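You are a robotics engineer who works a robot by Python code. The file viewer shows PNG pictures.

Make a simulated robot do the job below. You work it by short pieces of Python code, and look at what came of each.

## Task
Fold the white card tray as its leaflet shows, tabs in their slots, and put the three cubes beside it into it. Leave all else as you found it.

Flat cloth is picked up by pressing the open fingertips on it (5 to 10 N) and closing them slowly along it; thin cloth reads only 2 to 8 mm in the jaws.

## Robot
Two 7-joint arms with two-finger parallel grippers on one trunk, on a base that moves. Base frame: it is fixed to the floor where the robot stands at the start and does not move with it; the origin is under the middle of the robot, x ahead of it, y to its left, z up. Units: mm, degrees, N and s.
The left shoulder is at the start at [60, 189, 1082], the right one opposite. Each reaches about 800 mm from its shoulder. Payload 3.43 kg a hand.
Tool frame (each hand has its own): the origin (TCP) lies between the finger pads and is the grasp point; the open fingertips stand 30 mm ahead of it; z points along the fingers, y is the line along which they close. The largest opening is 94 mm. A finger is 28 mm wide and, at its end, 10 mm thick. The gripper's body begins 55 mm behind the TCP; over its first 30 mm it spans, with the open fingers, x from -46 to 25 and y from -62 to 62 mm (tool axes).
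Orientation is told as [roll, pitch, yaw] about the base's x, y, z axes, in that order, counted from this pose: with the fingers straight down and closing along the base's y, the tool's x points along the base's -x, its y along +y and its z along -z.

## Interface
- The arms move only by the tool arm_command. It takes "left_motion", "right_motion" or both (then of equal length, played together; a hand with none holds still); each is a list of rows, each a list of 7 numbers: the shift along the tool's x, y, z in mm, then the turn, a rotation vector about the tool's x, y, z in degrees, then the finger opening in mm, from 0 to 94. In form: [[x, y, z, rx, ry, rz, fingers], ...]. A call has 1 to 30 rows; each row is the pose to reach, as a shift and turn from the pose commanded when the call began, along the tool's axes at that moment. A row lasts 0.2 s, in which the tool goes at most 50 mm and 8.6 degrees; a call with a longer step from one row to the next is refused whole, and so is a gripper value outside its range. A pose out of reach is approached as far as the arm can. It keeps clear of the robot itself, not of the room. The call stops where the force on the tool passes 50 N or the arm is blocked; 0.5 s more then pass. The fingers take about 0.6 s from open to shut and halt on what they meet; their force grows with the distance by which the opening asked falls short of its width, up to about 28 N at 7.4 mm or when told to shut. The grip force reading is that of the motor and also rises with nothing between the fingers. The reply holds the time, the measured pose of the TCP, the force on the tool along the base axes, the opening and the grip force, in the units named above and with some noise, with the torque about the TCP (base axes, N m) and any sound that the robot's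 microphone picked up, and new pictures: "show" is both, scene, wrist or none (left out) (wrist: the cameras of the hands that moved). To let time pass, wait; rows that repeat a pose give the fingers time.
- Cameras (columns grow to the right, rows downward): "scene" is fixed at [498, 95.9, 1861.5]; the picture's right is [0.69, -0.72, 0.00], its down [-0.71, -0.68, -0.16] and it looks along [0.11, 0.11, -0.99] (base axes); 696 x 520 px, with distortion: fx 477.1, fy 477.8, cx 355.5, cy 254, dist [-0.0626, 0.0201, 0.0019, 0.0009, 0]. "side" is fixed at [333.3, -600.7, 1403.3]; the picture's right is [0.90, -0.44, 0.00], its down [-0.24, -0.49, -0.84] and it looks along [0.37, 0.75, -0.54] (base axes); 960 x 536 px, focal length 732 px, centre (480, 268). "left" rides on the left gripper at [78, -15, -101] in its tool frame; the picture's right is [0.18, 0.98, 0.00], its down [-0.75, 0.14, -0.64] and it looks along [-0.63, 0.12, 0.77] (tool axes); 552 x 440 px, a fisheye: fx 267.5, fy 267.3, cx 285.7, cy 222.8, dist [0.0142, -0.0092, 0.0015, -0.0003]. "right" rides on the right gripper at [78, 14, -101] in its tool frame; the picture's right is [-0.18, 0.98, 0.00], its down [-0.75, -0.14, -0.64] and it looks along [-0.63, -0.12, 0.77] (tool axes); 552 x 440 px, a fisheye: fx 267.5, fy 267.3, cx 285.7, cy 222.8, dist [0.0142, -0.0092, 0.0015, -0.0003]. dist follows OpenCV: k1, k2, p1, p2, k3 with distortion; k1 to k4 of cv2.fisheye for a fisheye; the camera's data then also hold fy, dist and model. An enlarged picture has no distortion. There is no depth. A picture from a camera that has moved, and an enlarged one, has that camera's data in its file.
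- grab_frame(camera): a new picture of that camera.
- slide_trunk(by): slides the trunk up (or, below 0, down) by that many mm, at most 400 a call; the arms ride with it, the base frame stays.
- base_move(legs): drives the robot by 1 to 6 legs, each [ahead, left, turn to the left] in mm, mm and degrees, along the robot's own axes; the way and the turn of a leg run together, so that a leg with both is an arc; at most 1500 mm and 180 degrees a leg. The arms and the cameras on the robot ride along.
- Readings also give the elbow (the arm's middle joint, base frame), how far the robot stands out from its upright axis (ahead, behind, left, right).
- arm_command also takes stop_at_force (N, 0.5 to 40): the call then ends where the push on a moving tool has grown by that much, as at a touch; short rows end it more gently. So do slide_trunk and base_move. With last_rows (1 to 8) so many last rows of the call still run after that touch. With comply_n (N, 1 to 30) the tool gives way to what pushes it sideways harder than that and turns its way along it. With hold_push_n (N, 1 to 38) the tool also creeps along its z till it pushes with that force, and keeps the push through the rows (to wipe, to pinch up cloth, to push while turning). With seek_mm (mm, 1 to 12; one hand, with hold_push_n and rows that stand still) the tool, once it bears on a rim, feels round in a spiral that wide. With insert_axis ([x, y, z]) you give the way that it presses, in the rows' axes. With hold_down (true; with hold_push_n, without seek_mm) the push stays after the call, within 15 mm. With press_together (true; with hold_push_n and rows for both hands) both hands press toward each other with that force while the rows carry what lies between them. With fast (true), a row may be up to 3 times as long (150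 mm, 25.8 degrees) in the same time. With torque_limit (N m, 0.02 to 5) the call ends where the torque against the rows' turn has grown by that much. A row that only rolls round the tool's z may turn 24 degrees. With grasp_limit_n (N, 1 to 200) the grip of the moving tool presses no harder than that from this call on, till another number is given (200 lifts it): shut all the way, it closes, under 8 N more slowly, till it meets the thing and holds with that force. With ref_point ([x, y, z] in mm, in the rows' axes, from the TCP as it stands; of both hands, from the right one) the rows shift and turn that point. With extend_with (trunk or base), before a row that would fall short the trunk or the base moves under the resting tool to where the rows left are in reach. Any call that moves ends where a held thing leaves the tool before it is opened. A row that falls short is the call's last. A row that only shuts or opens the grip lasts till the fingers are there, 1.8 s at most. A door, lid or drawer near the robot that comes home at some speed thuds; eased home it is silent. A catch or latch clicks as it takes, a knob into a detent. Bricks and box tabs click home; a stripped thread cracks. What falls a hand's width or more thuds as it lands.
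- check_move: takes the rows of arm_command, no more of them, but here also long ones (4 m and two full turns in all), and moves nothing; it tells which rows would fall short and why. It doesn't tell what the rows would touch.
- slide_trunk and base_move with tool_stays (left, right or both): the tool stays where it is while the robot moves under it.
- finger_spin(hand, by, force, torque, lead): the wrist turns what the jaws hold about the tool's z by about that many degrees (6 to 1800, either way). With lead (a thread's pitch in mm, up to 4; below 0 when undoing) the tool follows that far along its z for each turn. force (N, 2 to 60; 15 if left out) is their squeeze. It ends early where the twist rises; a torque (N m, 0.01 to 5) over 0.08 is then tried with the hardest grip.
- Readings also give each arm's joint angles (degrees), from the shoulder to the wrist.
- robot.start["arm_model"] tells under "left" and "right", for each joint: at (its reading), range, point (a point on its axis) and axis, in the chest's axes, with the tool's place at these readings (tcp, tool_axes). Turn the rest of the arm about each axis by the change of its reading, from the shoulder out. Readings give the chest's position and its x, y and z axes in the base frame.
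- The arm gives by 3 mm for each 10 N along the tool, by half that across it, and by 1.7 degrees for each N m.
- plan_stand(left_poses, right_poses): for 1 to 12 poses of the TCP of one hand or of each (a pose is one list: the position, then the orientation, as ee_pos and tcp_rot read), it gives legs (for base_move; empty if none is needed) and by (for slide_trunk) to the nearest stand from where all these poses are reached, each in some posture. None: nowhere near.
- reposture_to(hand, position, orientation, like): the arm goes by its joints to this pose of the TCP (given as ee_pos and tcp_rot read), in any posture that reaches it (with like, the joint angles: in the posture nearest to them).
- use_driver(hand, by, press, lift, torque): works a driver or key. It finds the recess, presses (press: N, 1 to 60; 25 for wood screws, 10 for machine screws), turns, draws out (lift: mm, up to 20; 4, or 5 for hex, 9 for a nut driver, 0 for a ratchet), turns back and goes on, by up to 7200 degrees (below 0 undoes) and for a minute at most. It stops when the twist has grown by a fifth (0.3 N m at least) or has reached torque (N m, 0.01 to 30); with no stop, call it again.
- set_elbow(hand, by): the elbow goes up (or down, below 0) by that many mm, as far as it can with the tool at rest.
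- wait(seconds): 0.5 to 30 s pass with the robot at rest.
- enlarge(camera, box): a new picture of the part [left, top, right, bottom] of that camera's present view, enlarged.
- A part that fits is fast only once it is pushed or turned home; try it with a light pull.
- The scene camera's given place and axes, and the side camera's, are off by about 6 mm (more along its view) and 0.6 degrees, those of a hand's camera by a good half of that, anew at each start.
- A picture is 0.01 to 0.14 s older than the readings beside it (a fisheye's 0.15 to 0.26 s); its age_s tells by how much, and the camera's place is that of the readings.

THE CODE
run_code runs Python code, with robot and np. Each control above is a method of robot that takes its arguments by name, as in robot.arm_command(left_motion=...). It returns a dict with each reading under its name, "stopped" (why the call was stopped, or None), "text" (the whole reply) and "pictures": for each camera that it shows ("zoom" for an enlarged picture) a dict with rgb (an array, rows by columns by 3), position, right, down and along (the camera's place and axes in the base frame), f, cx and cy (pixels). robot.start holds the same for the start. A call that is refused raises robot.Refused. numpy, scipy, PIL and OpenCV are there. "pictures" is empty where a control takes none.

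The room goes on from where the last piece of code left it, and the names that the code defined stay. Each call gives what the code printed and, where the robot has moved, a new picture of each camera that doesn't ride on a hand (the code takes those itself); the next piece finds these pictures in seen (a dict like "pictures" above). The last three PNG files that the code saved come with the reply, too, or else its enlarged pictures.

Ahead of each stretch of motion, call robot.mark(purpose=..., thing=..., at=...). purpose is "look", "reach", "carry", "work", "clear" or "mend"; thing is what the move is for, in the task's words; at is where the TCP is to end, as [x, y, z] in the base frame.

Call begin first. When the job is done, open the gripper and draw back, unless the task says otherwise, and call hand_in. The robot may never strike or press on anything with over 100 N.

Request:
begin()

```text
The code runs in /workdir/runs/start0.
time_s: 0.0
left_ee_pos: [465.1, 189.9, 1022.8]
left_tcp_rot: [-0.1, 0.2, 0.0]
left_wrist_force: [0.2, 0.4, -0.1]
left_torque: [0.02, 0.05, 0.02]
left_grip_width: 93.9
left_grasp_force: 0.1
left_joint angles: [0.2, 24.3, 0.5, 100.6, 0.0, 54.7, -0.2]
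left_elbow: [221.2, 188.6, 1354.7]
right_ee_pos: [308.6, -165.9, 941.6]
right_tcp_rot: [0.0, 0.1, 0.0]
right_wrist_force: [0.0, -0.2, -0.3]
right_torque: [0.02, 0.04, -0.02]
right_grip_width: 93.8
right_grasp_force: 0.1
right_joint angles: [-5.4, 1.0, 21.5, 130.8, 0.0, 26.7, 5.4]
right_elbow: [152.9, -181.6, 1373.5]
trunk travel left (down, up): [-654.0, 336.0]
robot x, y, heading: [-0.2, 2.1, -0.1]
stands out: [511.0, 230.0, 255.0, 260.0]
chest position: [0.7, 0.4, 1081.2]
chest axes: [[1.0, 0.0, -0.0013], [0.0, 1.0, -0.0001], [0.0013, 0.0001, 1.0]]
at 0 s; pictures: scene, side
```

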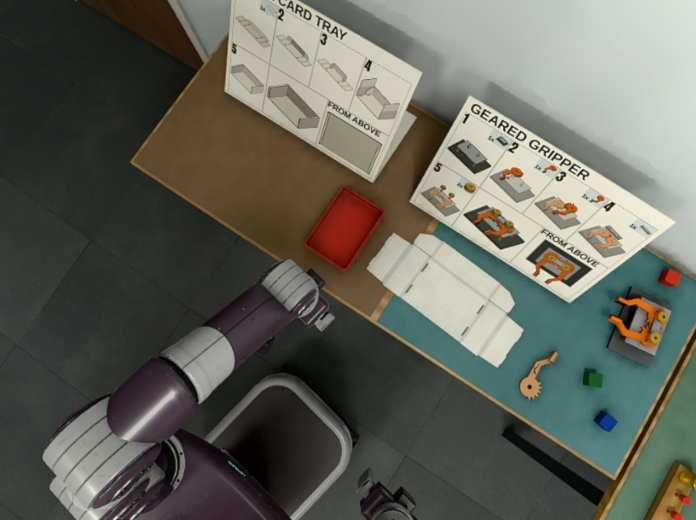

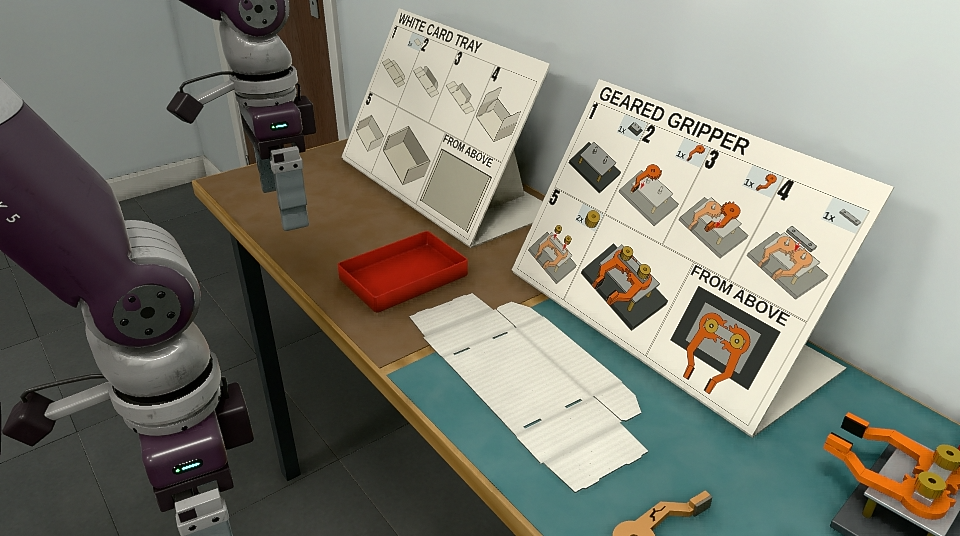

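```python
from PIL import Image
import cv2
def save(p,name):
    Image.fromarray(np.asarray(p['rgb']).astype('uint8')).save(name)
r=robot.enlarge(camera="side",box=[335,0,565,250]); save(r['pictures']['zoom'],'a.png')
r=robot.enlarge(camera="scene",box=[215,0,435,190]); save(r['pictures']['zoom'],'b.png')
r=robot.enlarge(camera="side",box=[395,280,665,500]); save(r['pictures']['zoom'],'c.png')
print(r['text'])
print(robot.start.keys())
print(robot.start['arm_model'])
```

```text
2.44 times; it has an f, cx and cy of its own
dict_keys(['stopped', 'text', 'time_s', 'left_ee_pos', 'left_tcp_rot', 'left_wrist_force', 'left_torque', 'left_grip_width', 'left_grasp_force', 'left_joint angles', 'left_elbow', 'right_ee_pos', 'right_tcp_rot', 'right_wrist_force', 'right_torque', 'right_grip_width', 'right_grasp_force', 'right_joint angles', 'right_elbow', 'trunk travel left (down, up)', 'robot x, y, heading', 'stands out', 'chest position', 'chest axes', 'pictures', 'arm_model'])
{'left': {'at': [0.19, 24.25, 0.46, 100.6, 0.0, 54.67, -0.19], 'range': [[-129.0, 129.0], [-18.0, 155.0], [-26.0, 95.0], [2.0, 147.0], [-164.0, 164.0], [-115.0, 55.0], [-172.0, 172.0]], 'point': [[58.8, 188.8, -99.5], [58.6, 188.8, 0.5], [123.7, 189.0, 145.3], [221.4, 189.3, 275.2], [312.1, 189.6, 253.5], [462.3, 190.1, 147.4], [462.4, 190.1, 77.4]], 'axis': [[-0.0013, -0.0001, 1.0], [-0.0034, 1.0, 0.0001], [-0.0034, 1.0, 0.0001], [-0.0034, 1.0, 0.0001], [-0.8167, -0.0028, 0.5771], [-0.0033, 1.0, 0.0001], [-0.0015, -0.0001, 1.0]], 'slides': [False, False, False, False, False, False, False], 'tcp': [462.6, 190.1, -57.6], 'tool_axes': [[-1.0, 0.0001, -0.0015], [0.0001, 1.0, 0.0001], [0.0015, 0.0001, -1.0]]}, 'right': {'at': [-5.37, 1.04, 21.49, 130.78, -0.01, 26.67, 5.38], 'range': [[-129.0, 129.0], [-18.0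, 155.0], [-26.0, 95.0], [2.0, 147.0], [-164.0, 164.0], [-115.0, 55.0], [-172.0, 172.0]], 'point': [[58.8, -188.9, -99.5], [58.6, -188.9, 0.5], [61.3, -188.6, 159.2], [153.6, -180.0, 292.7], [223.2, -173.4, 231.0], [305.7, -165.7, 66.7], [305.8, -165.7, -3.3]], 'axis': [[0.0013, 0.0001, -1.0], [-0.0936, 0.9956, -0.0001], [-0.0936, 0.9956, -0.0001], [-0.0936, 0.9956, -0.0001], [0.4482, 0.0421, -0.893], [-0.0937, 0.9956, -0.0001], [0.0015, 0.0, -1.0]], 'slides': [False, False, False, False, False, False, False], 'tcp': [306.0, -165.7, -138.3], 'tool_axes': [[-1.0, 0.0, -0.0015], [0.0, 1.0, 0.0], [0.0015, 0.0, -1.0]]}}
at 0 s; pictures: a.png, b.png, c.png
```

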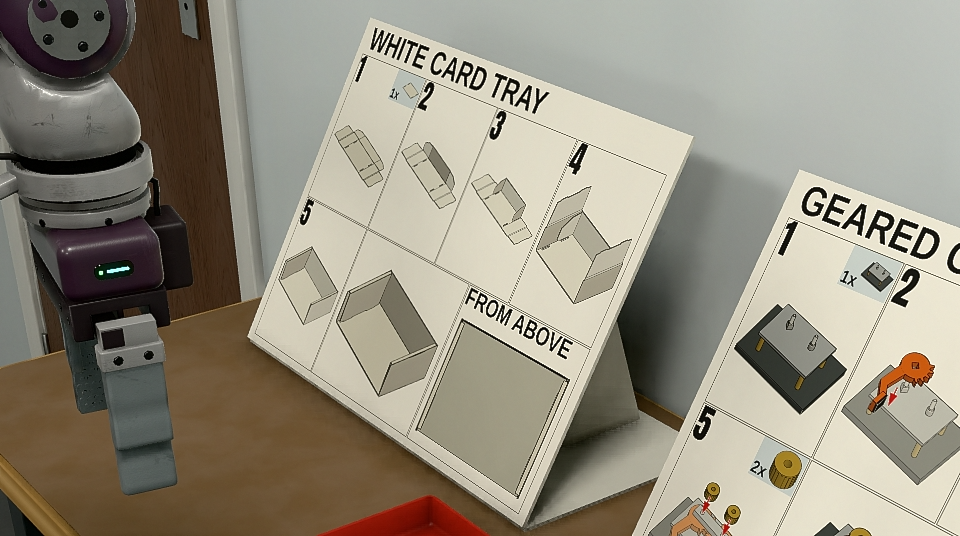

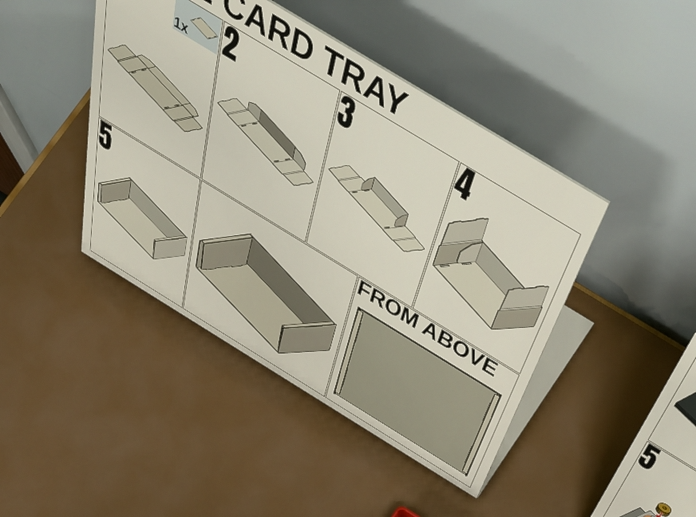

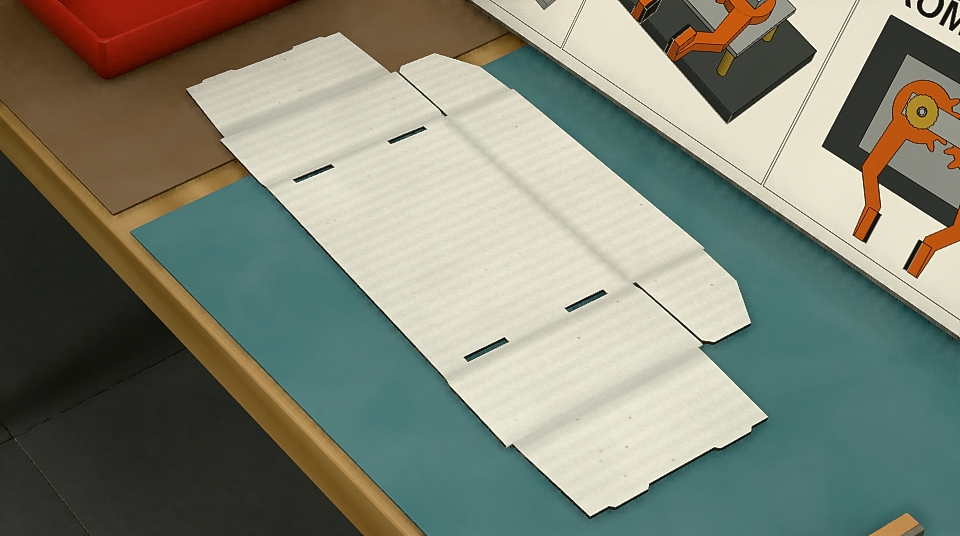

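```python
r=robot.enlarge(camera="side",box=[365,40,480,125]); save(r['pictures']['zoom'],'a.png')
r=robot.enlarge(camera="side",box=[435,65,540,150]); save(r['pictures']['zoom'],'b.png')
r=robot.enlarge(camera="side",box=[345,105,450,190]); save(r['pictures']['zoom'],'c.png')
```

```text
at 0 s; pictures: a.png, b.png, c.png
```

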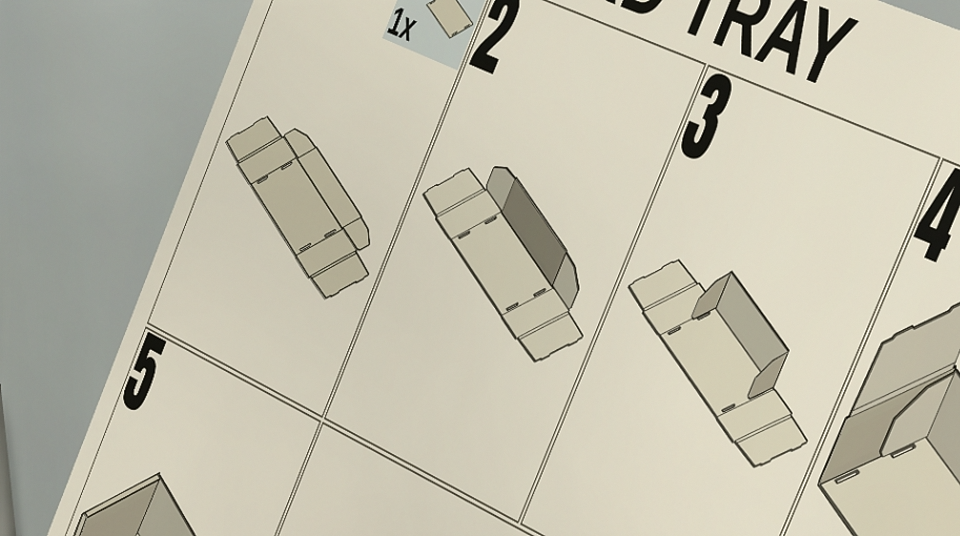

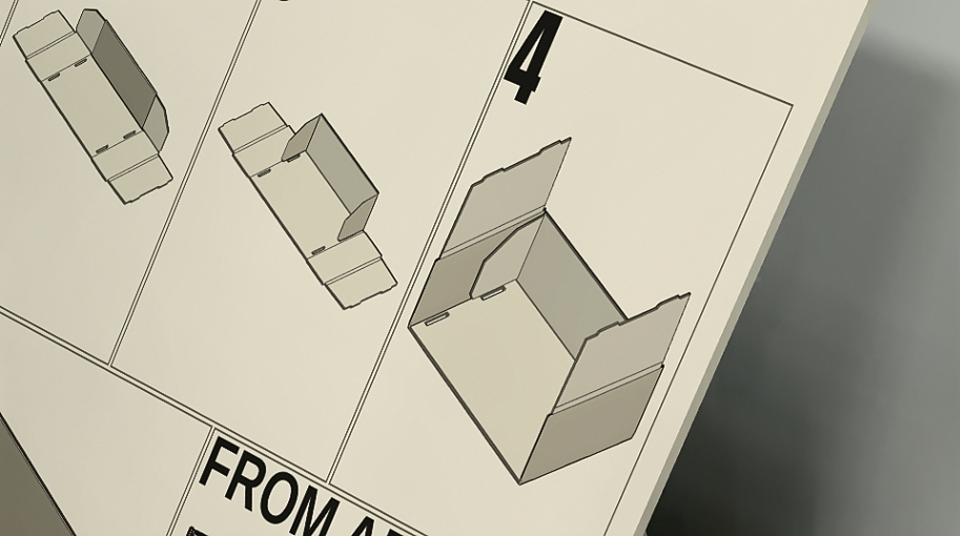

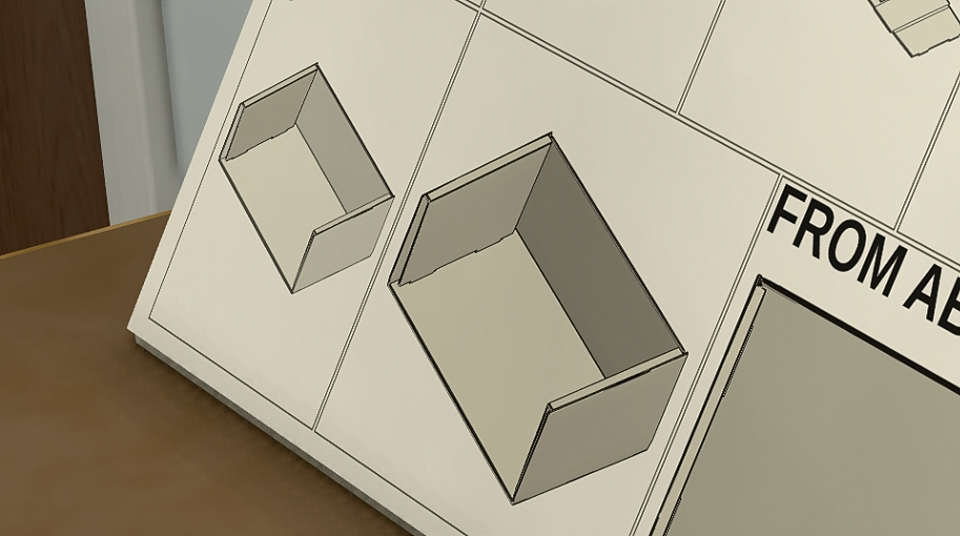

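```python
r=robot.enlarge(camera="scene",box=[310,45,410,125]); save(r['pictures']['zoom'],'a.png')
r=robot.enlarge(camera="scene",box=[355,220,545,375]); save(r['pictures']['zoom'],'b.png'); Zs=r['pictures']['zoom']
r=robot.enlarge(camera="scene",box=[500,250,696,450]); save(r['pictures']['zoom'],'c.png'); Zc=r['pictures']['zoom']
print({k:v for k,v in Zs.items() if k!='rgb'})
print({k:v for k,v in robot.start['pictures']['scene'].items() if k!='rgb'})
```

```text
{'position': array([ 498. ,   95.9, 1861.5]), 'right': array([ 0.6913, -0.7225,  0.    ]), 'down': array([-0.7135, -0.6827, -0.1576]), 'along': array([ 0.1139,  0.1089, -0.9875]), 'f': 1576.7, 'cx': 32.1, 'cy': 113.8, 'age_s': 0.057}
{'position': array([ 498. ,   95.9, 1861.5]), 'right': array([ 0.6913, -0.7225,  0.    ]), 'down': array([-0.7135, -0.6827, -0.1576]), 'along': array([ 0.1139,  0.1089, -0.9875]), 'f': 477.1, 'cx': 355.5, 'cy': 254.0, 'fy': 477.8, 'dist': array([-0.0626,  0.0201,  0.0019,  0.0009,  0.    ]), 'model': 'radial', 'age_s': 0.057}
at 0 s; pictures: a.png, b.png, c.png
```

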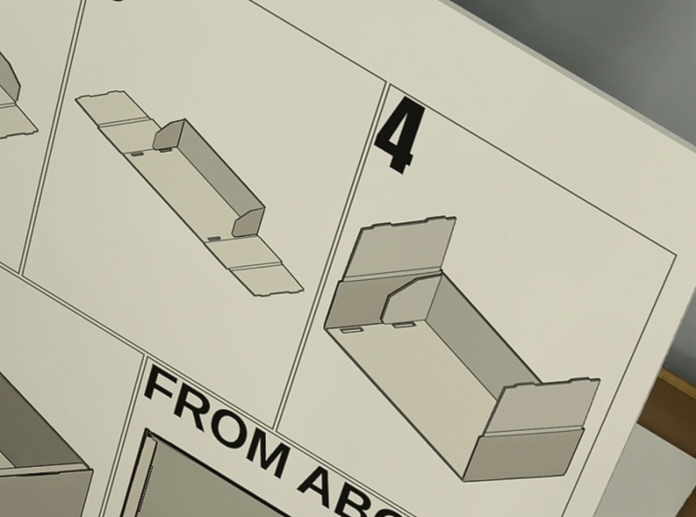

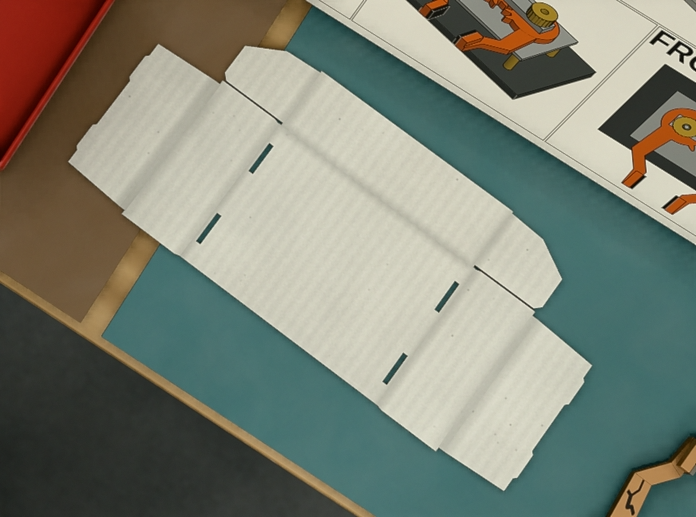

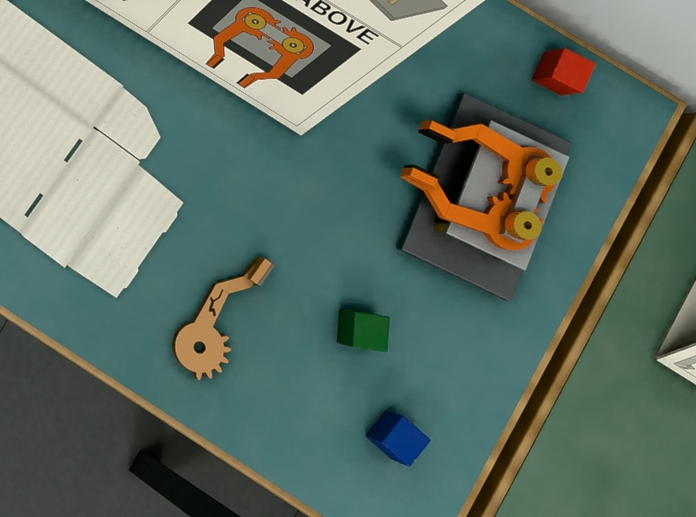

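```python
def ray(p,u,v):
    f=p['f']; fy=p.get('fy',f)
    if 'dist' in p and p.get('dist') is not None:
        K=np.array([[f,0,p['cx']],[0,fy,p['cy']],[0,0,1.]])
        pts=np.array([[[u,v]]],float)
        if p.get('model')=='radial':
            x,y=cv2.undistortPoints(pts,K,np.array(p['dist'],float))[0,0]
        else:
            x,y=cv2.fisheye.undistortPoints(pts,K,np.array(p['dist'],float).reshape(4,1))[0,0]
    else:
        x,y=(u-p['cx'])/f,(v-p['cy'])/fy
    d=x*np.array(p['right'])+y*np.array(p['down'])+np.array(p['along'])
    return np.array(p['position'],float),d/np.linalg.norm(d)
def proj(p,P):
    P=np.atleast_2d(np.array(P,float))-np.array(p['position'])
    c=np.stack([P@np.array(p['right']),P@np.array(p['down']),P@np.array(p['along'])],1)
    f=p['f']; fy=p.get('fy',f)
    K=np.array([[f,0,p['cx']],[0,fy,p['cy']],[0,0,1.]])
    if 'dist' in p and p.get('dist') is not None:
        if p.get('model')=='radial':
            return cv2.projectPoints(c.reshape(-1,1,3),np.zeros(3),np.zeros(3),K,np.array(p['dist'],float))[0].reshape(-1,2)
        return cv2.fisheye.projectPoints(c.reshape(-1,1,3),np.zeros(3),np.zeros(3),K,np.array(p['dist'],float).reshape(4,1))[0].reshape(-1,2)
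    return np.stack([f*c[:,0]/c[:,2]+p['cx'],fy*c[:,1]/c[:,2]+p['cy']],1)
def tri(*obs):
    A=np.zeros((3,3));b=np.zeros(3)
    rs=[ray(*o) for o in obs]
    for o,d in rs:
        M=np.eye(3)-np.outer(d,d);A+=M;b+=M@o
    X=np.linalg.solve(A,b)
    e=[np.linalg.norm(np.cross(X-o,d)) for o,d in rs]
    return X,max(e)
def onz(p,u,v,z):
    o,d=ray(p,u,v);return o+d*(z-o[2])/d[2]
np.set_printoptions(precision=1,suppress=True)
r=robot.enlarge(camera="side",box=[395,280,665,500]); Zd=r['pictures']['zoom']
pairs={'L flap front':((68,161),(186,89)),'L flap back':((158,44),(340,32)),'R flap front':((503,490),(589,515)),'R flap back':((592,365),(768,417)),
'L wall front top':((122,213),(221,139)),'R wall front top':((436,451),(507,446)),
'slit L':((282,123),(445,115)),'slit R':((475,267),(635,283)),'ear R tip':((562,280),(751,322)),'ear L tip':((245,46),(435,53)),
'back top L':((321,71),(514,89)),'back top R':((513,211),(704,247)),
'slot LF':((208.5,228.5),(313.5,173)),'slot LB':((260.5,158.5),(407,135)),'slot RF':((395,368.5),(486,349)),'slot RB':((447,296.5),(586,301))}
for k,(a,b) in pairs.items():
    print(k,*tri((Zs,*a),(Zd,*b)))
```

```text
L flap front [610.  174.5 794.7] 4.54958127709453
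L flap back [712.2 185.6 796. ] 4.022967453638565
R flap front [ 651.5 -183.9  793.8] 2.9958482274788802
R flap back [ 754.1 -172.9  794.5] 3.0200202379430188
L wall front top [610.  123.5 794.7] 4.12523907978145
R wall front top [ 639.6 -135.2  793.9] 3.223828121797923
slit L [730.2  87.1 795.9] 4.404915550371663
slit R [748.7 -73.2 795.5] 3.295313095872995
ear R tip [ 782.8 -121.2  796.2] 2.9427854020438455
ear L tip [752.6 141.4 796.3] 3.969566222815113
back top L [776.5  91.8 795.4] 3.5018226178738106
back top R [794.8 -66.7 795.8] 3.4396622237335666
slot LF [642.8  74.1 795.3] 4.037366876579269
slot LB [702.5  80.9 795.5] 3.883624543851658
slot RF [660.8 -79.4 794.6] 3.4911484133669384
slot RB [720.8 -72.7 794.7] 3.482865837399552
at 0 s; pictures: 011_zoom.png
```

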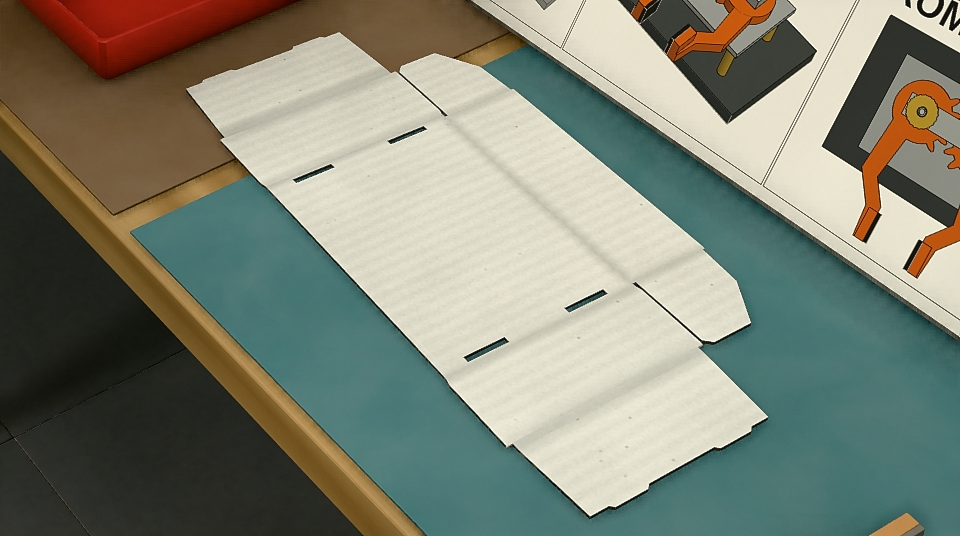

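```python
r=robot.enlarge(camera="side",box=[510,400,670,495]); save(r['pictures']['zoom'],'a.png'); Z1=r['pictures']['zoom']
r=robot.enlarge(camera="side",box=[400,280,560,370]); save(r['pictures']['zoom'],'b.png'); Z2=r['pictures']['zoom']
r=robot.enlarge(camera="side",box=[520,345,680,435]); save(r['pictures']['zoom'],'c.png'); Z3=r['pictures']['zoom']
```

```text
at 0 s; pictures: a.png, b.png, c.png
```

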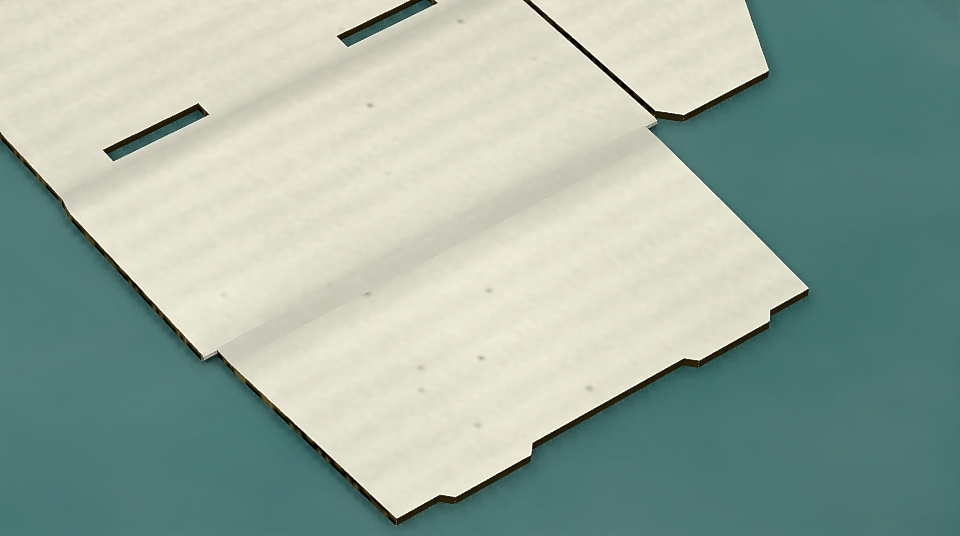

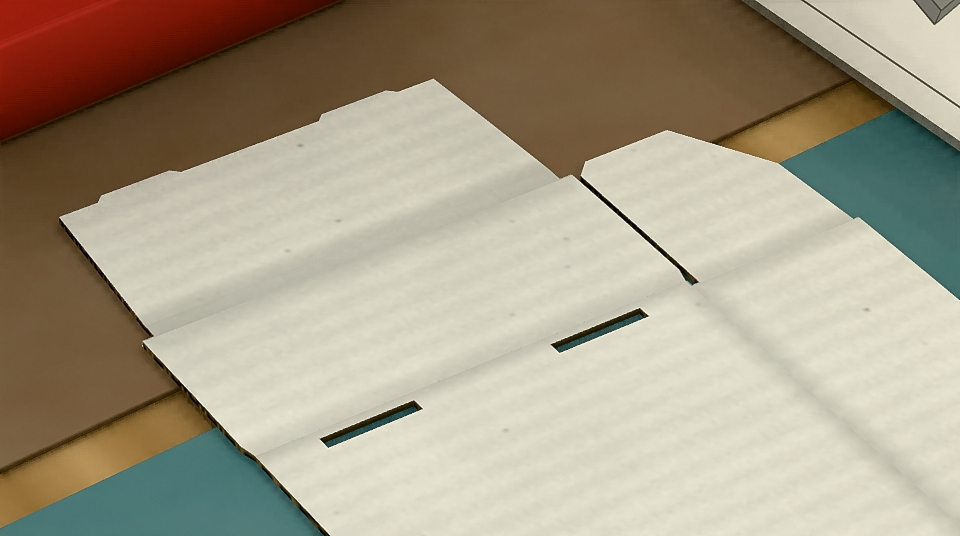

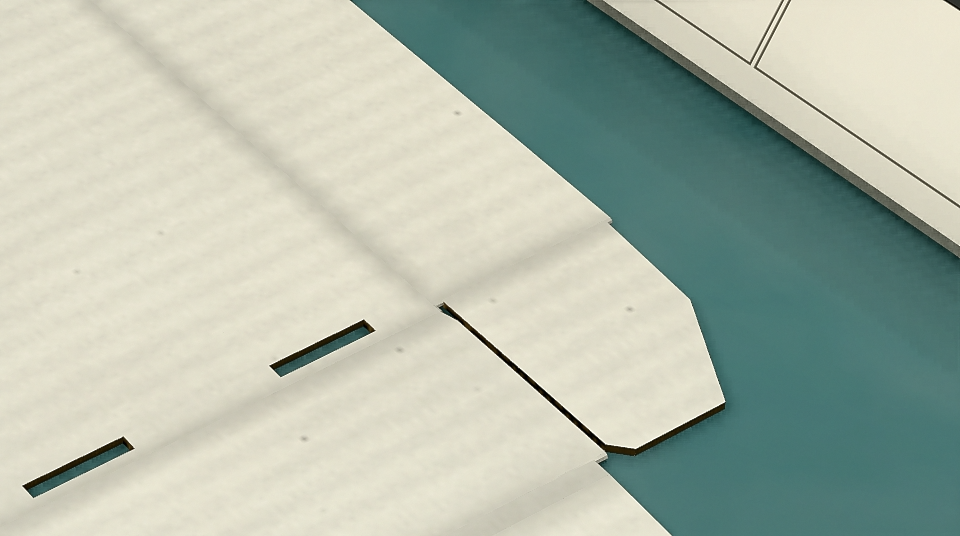

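```python
r=robot.grab_frame(camera="left"); save(r['pictures']['left'],'a.png'); HL0=r['pictures']['left']
r=robot.grab_frame(camera="right"); save(r['pictures']['right'],'b.png'); HR0=r['pictures']['right']
r=robot.enlarge(camera="side",box=[150,40,400,250]); save(r['pictures']['zoom'],'c.png'); ZG=r['pictures']['zoom']
print({k:v for k,v in HL0.items() if k!='rgb'})
```

```text
{'position': array([ 387.4,  176.1, 1124. ]), 'right': array([-0.2,  1. ,  0. ]), 'down': array([0.8, 0.1, 0.6]), 'along': array([ 0.6,  0.1, -0.8]), 'f': 267.5, 'cx': 285.7, 'cy': 222.8, 'fy': 267.3, 'dist': array([ 0., -0.,  0., -0.]), 'model': 'fisheye', 'age_s': 0.253}
at 0 s; pictures: a.png, b.png, c.png
```

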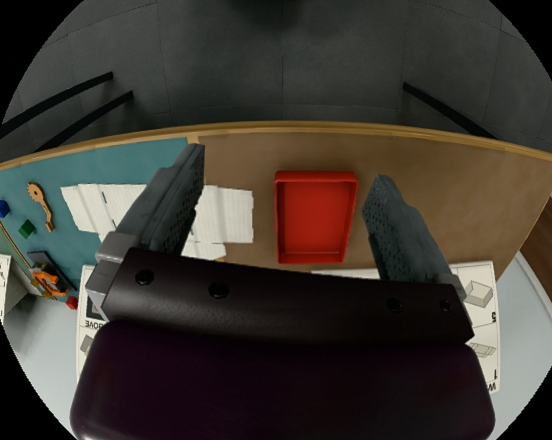

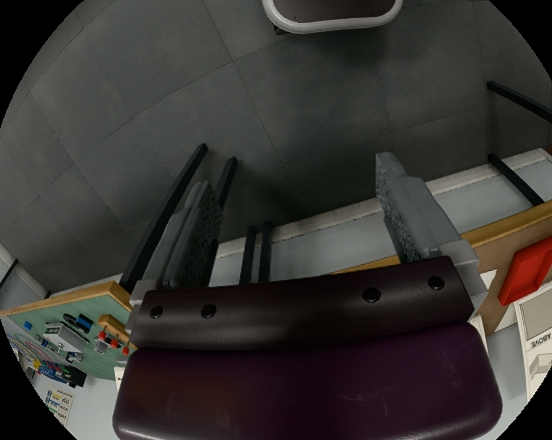

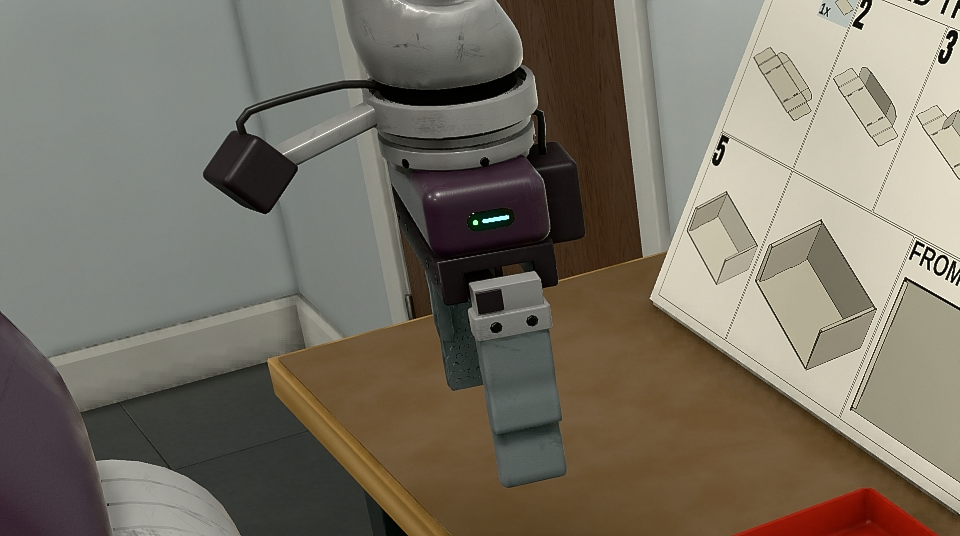

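```python
r=robot.enlarge(camera="side",box=[230,135,340,240]); save(r['pictures']['zoom'],'a.png'); ZF=r['pictures']['zoom']
r=robot.enlarge(camera="left",box=[100,130,240,270]); save(r['pictures']['zoom'],'b.png'); ZFl1=r['pictures']['zoom']
r=robot.enlarge(camera="right",box=[350,140,490,280]); save(r['pictures']['zoom'],'c.png'); ZFr1=r['pictures']['zoom']
```

```text
at 0 s; pictures: a.png, b.png, c.png
```

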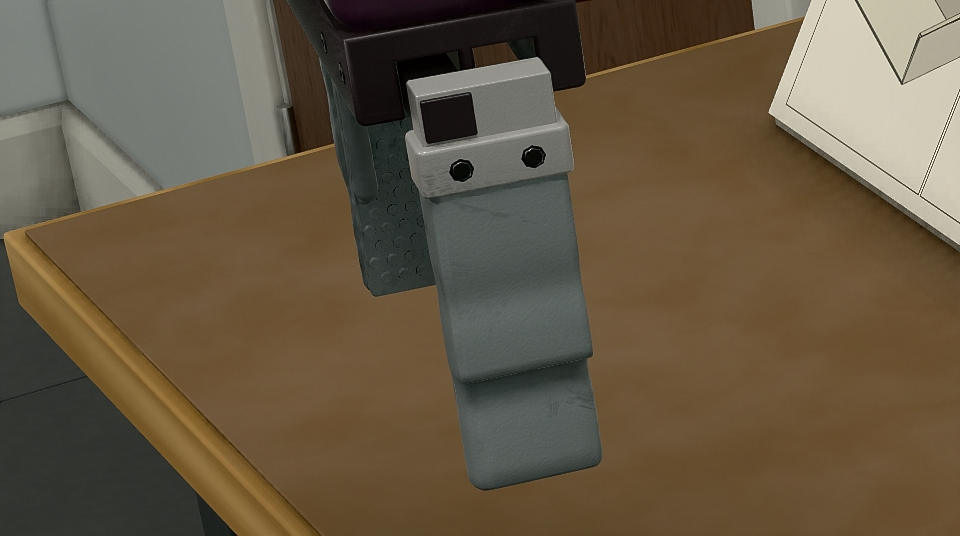

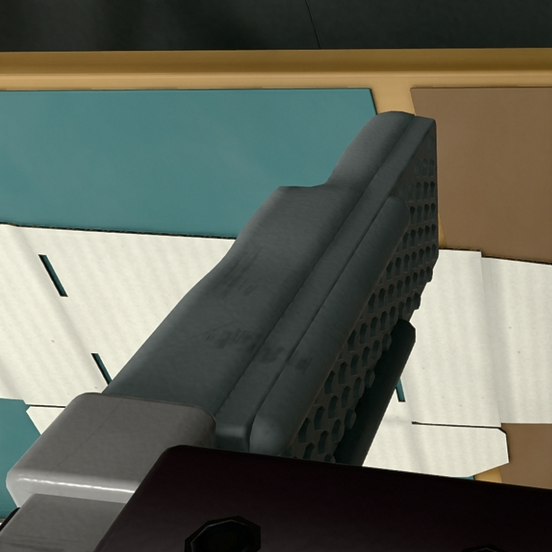

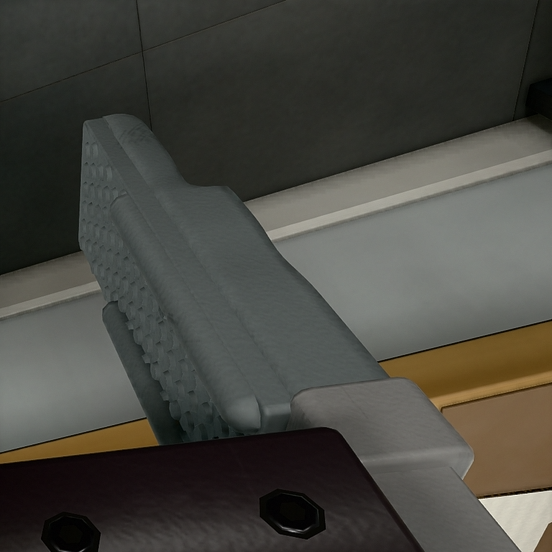

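```python
from scipy.spatial.transform import Rotation as Rot
R0=np.diag([-1.,1.,-1.])
def rpy2R(rpy): return Rot.from_euler('xyz',rpy,degrees=True).as_matrix()@R0
def R2rpy(R): return Rot.from_matrix(R@R0.T).as_euler('xyz',degrees=True)
S=robot.start
def intool(p,u,v,pos,rpy,xplane=14):
    R=rpy2R(rpy);o,d=ray(p,u,v);o=R.T@(o-np.array(pos));d=R.T@d
    return o+d*(xplane-o[0])/d[0]
print('left finger')
for uv in [(435,119),(415,114),(395,111),(378,116),(328,184),(279,186),(225,258),(180,300),(103,394),(215,425),(250,450),(405,200)]:
    print(uv,intool(ZFl1,*uv,S['left_ee_pos'],S['left_tcp_rot']))
print('right finger')
for uv in [(83,121),(103,117),(122,114),(138,118),(187,183),(231,187),(285,257),(377,380),(262,425),(112,200)]:
    print(uv,intool(ZFr1,*uv,S['right_ee_pos'],S['right_tcp_rot']))
# card frame
zc=795
A=[onz(Zs,*pairs[k][0],zc) for k in ['slot LF','slot LB','slot RF','slot RB']]
C=np.mean(A,0); ey=(A[0]+A[1]-A[2]-A[3]);ey/=np.linalg.norm(ey); ex=np.cross(ey,[0,0,1]);print(C,np.degrees(np.arctan2(ex[1],ex[0])))
A2=[onz(Zd,*pairs[k][1],zc) for k in ['slot LF','slot LB','slot RF','slot RB']]
C2=np.mean(A2,0); ey2=(A2[0]+A2[1]-A2[2]-A2[3]);ey2/=np.linalg.norm(ey2); ex2=np.cross(ey2,[0,0,1]);print(C2,np.degrees(np.arctan2(ex2[1],ex2[0])))
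def rect(p,C,ex,ey,ur,vr,s,grid=10):
    us=np.arange(ur[1],ur[0],-1/s);vs=np.arange(vr[1],vr[0],-1/s)
    V,U=np.meshgrid(vs,us)
    P=C+U[...,None]*ex+V[...,None]*ey
    uv=proj(p,P.reshape(-1,3)).reshape(U.shape+(2,)).astype('float32')
    im=cv2.remap(np.asarray(p['rgb']).astype('uint8'),uv[...,0],uv[...,1],cv2.INTER_CUBIC)
    ov=im.copy()
    for u in range(int(np.ceil(ur[0]/grid))*grid,int(ur[1])+1,grid):
        y=int(round((ur[1]-u)*s));cv2.line(ov,(0,y),(im.shape[1],y),(255,0,0),1);cv2.putText(im,str(u),(0,y),0,0.35,(255,255,0),1);cv2.putText(ov,str(u),(0,y),0,0.35,(255,255,0),1)
    for v in range(int(np.ceil(vr[0]/grid))*grid,int(vr[1])+1,grid):
        x=int(round((vr[1]-v)*s));cv2.line(ov,(x,0),(x,im.shape[0]),(255,0,0),1);cv2.putText(im,str(v),(x,10),0,0.35,(255,255,0),1);cv2.putText(ov,str(v),(x,10),0,0.35,(255,255,0),1)
    return cv2.addWeighted(im,0.75,ov,0.25,0)
Image.fromarray(rect(Zd,C2,ex2,ey2,(-70,120),(-200,0),5)).save('a.png')
Image.fromarray(rect(S['pictures']['scene'],C,ex,ey,(-300,400),(-650,650),1,50)).save('b.png')
def cf(P,C=C2,ex=ex2,ey=ey2): return np.array([(P-C)@ex,(P-C)@ey])
for n,p,uv in [('slot',Z1,(103,151)),('slot',Z1,(114,161)),('slot',Z1,(199,104)),('slot',Z1,(209,114)),('floor front',Z1,(62,199)),('wall front0',Z1,(70,212)),('wall front top',Z1,(203,356)),('strip front0',Z1,(218,349)),('strip front1',Z1,(236,364)),('strip back0',Z1,(646,127)),('wall back top',Z1,(657,121)),('flap front',Z1,(397,519)),('tab',Z1,(440,495)),('tab',Z1,(455,497)),('tab',Z1,(530,456)),('tab',Z1,(533,444)),('tab',Z1,(684,359)),('tab',Z1,(699,361)),('tab',Z1,(769,322)),('flap back',Z1,(808,289)),
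 ('slit',Z3,(441,304)),('backtop',Z3,(612,219)),('ear',Z3,(608,224)),('ear',Z3,(690,298)),('ear',Z3,(725,403)),('ear',Z3,(636,449)),('ear',Z3,(606,445)),('backtop',Z3,(351,0)),('leaflet',Z3,(590,5)),('leaflet',Z3,(958,257)),('crease',Z3,(90,5))]:
    print(n,cf(onz(p,*uv,zc)))
```

```text
left finger
(435, 119) [ 14.  -47.   33.3]
(415, 114) [ 14.  -50.6  33.9]
(395, 111) [ 14.  -54.   33.7]
(378, 116) [ 14.  -56.   30.7]
(328, 184) [ 14.  -56.    5.9]
(279, 186) [ 14.  -61.9   3.2]
(225, 258) [ 14.  -61.3 -15.8]
(180, 300) [ 14.  -62.3 -25.2]
(103, 394) [ 14.  -62.2 -41.5]
(215, 425) [ 14.  -50.4 -43.8]
(250, 450) [ 14.  -46.  -46.4]
(405, 200) [ 14.  -44.6   4.9]
right finger
(83, 121) [14.  52.2 24.1]
(103, 117) [14.  55.8 24.4]
(122, 114) [14.  59.  24.3]
(138, 118) [14.  61.  21.8]
(187, 183) [14.  60.9 -1.1]
(231, 187) [14.  66.1 -4. ]
(285, 257) [ 14.   65.5 -21.9]
(377, 380) [ 14.   64.4 -44.4]
(262, 425) [ 14.   51.  -48.6]
(112, 200) [14.  49.4 -2.5]
[685.3  -0.6 795. ] 6.492579462018202
[677.9   1.3 795. ] 6.70376689998221
slot [-42.4 -76.3]
slot [-42.2 -79.8]
slot [-18.  -76.2]
slot [-18.  -79.6]
floor front [-57.  -82.6]
wall front0 [-57.7 -86.4]
wall front top [ -58.  -130.8]
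strip front0 [ -54.5 -131. ]
strip front1 [ -53.9 -135.9]
strip back0 [  54.8 -131.1]
wall back top [  57.8 -131. ]
flap front [ -51.5 -181.6]
tab [ -41.3 -181.6]
tab [ -39.3 -183.4]
tab [ -21.3 -183.6]
tab [ -18.9 -181.7]
tab [  19.1 -181.5]
tab [  21.1 -183.5]
tab [  39.3 -183.5]
flap back [  51.6 -181.4]
slit [ 58.5 -80.8]
backtop [104.8 -80.4]
ear [103.1 -81.1]
ear [ 102.  -106.8]
ear [  87.  -132.8]
ear [  63.7 -132.8]
ear [  59.5 -128.8]
backtop [105.2   4.8]
leaflet [148.4 -25.1]
leaflet [ 156.5 -127.6]
crease [55.8 34.7]
at 0 s; pictures: a.png, b.png
```

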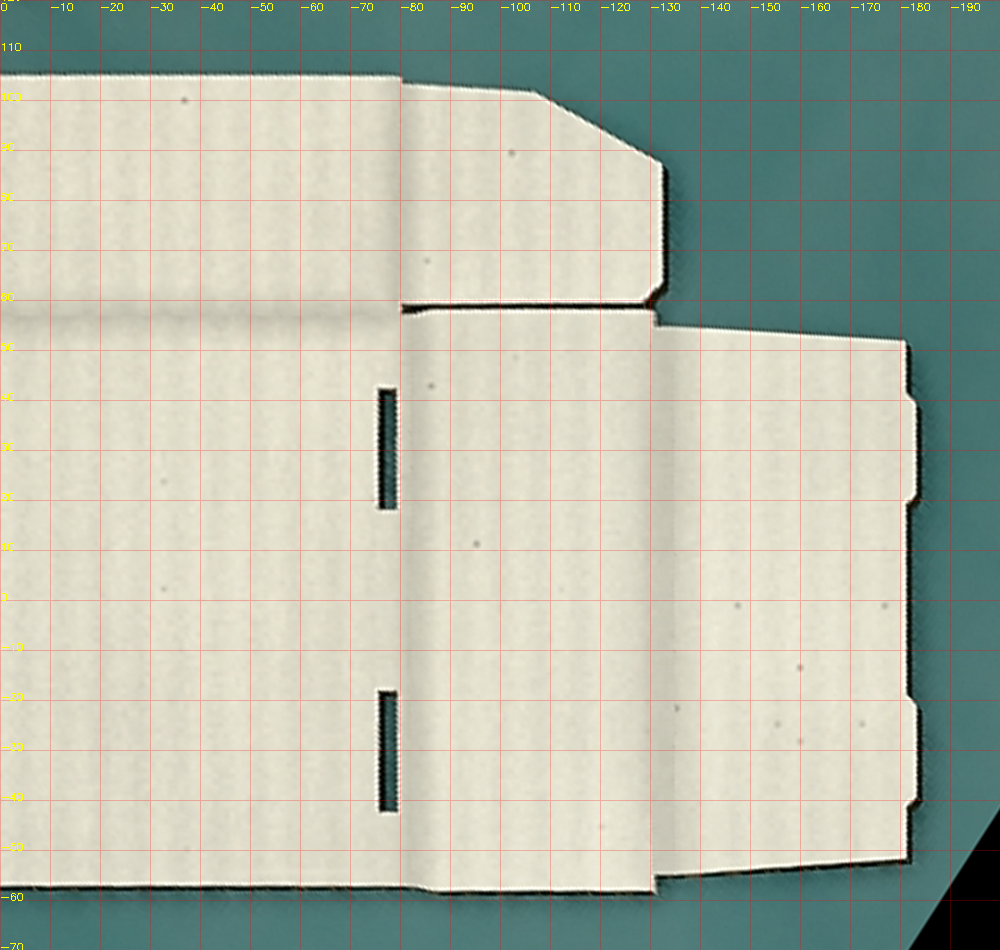

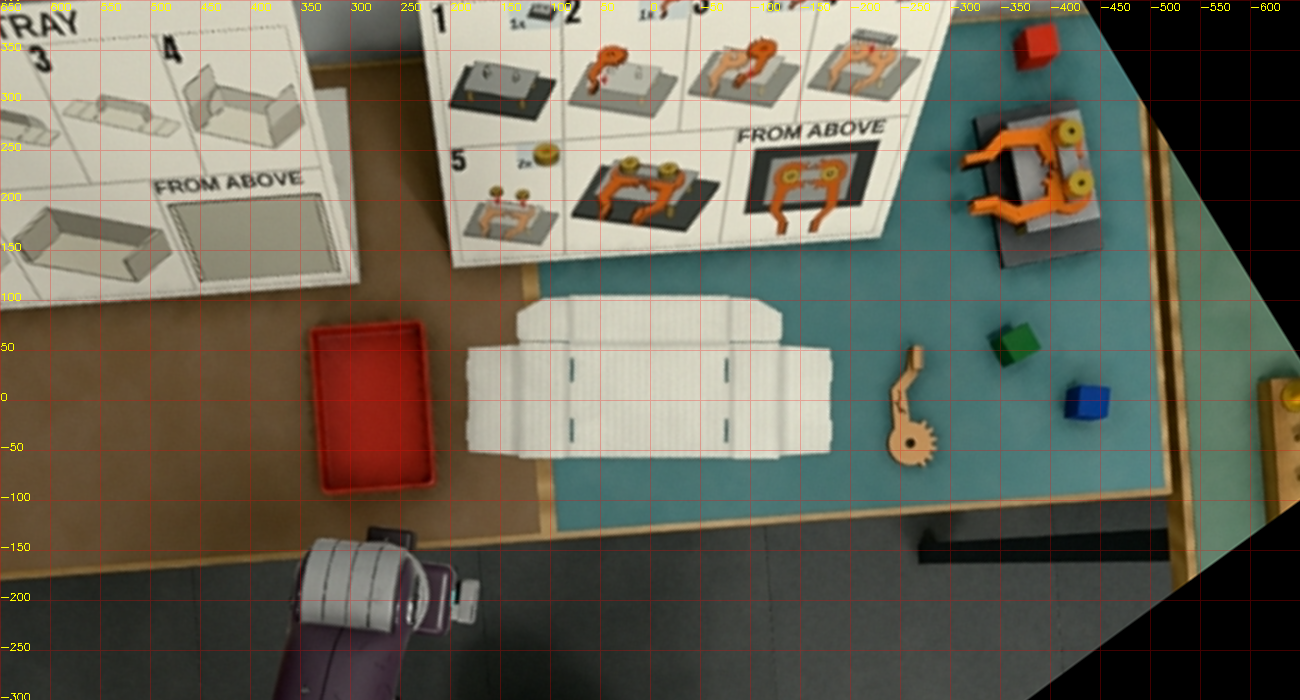

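```python
sc=S['pictures']['scene'];sd=S['pictures']['side']
def cfs(P): return np.array([(P-C)@ex,(P-C)@ey,P[2]-zc])
for n,a,b in [('leaflet TL',(470,96),(600,80)),('leaflet TR',(675,222),(893,186)),('leaflet BL',(410,201),(513,270)),('leaflet BR',(570,302),(752,433)),('red tray FR',(345,270),(376,299)),('red tray BR',(384,212),(467,261)),('red tray BL',(343,186),(429,232)),('table FL',(131,162),(193,182))]:
    X,e=tri((sc,*a),(sd,*b));print(n,X,e,cfs(X))
r=robot.enlarge(camera="scene",box=[590,255,696,375]); save(r['pictures']['zoom'],'a.png'); Zg=r['pictures']['zoom']
r=robot.enlarge(camera="side",box=[800,400,960,536]); save(r['pictures']['zoom'],'b.png'); Zg2=r['pictures']['zoom']
r=robot.enlarge(camera="left",box=[0,170,110,320]); save(r['pictures']['zoom'],'c.png'); Zg3=r['pictures']['zoom']
for z in (200,300,1050,1150):
    print(z,onz(sc,320,405,z),onz(sc,237,468,z),onz(sc,245,470,z))
```

```text
leaflet TL [ 938.   235.6 1064.2] 3.6685395450230565 [277.8 206.1 269.2]
leaflet TR [1016.4 -179.5 1065.1] 1.6293950778569763 [ 308.7 -215.2  270.1]
leaflet BL [791.8 209.1 799.7] 4.375628725399347 [129.6 196.3   4.7]
leaflet BR [ 871.  -207.2  801.3] 3.2279012551281774 [ 161.2 -226.3    6.3]
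red tray FR [572.9 204.1 817.1] 3.924429085692818 [-88.6 216.1  22.1]
red tray BR [726.3 231.7 821.3] 4.820109093258747 [ 66.9 226.2  26.3]
red tray BL [708.6 340.1 818.7] 2.936533104093654 [ 61.6 335.8  23.7]
table FL [404.6 758.7 787.4] 6.8796132365922755 [-193.   786.1   -7.6]
200 [234.7   9.8 200. ] [-104.8   66.6  200. ] [-90.5  42.8 200. ]
300 [250.5  15.  300. ] [-68.5  68.3 300. ] [-55.1  46.  300. ]
1050 [ 369.4   53.9 1050. ] [ 203.6   81.6 1050. ] [ 210.6   70.  1050. ]
1150 [ 385.2   59.  1150. ] [ 239.9   83.3 1150. ] [ 246.    73.2 1150. ]
at 0 s; pictures: a.png, b.png, c.png
```

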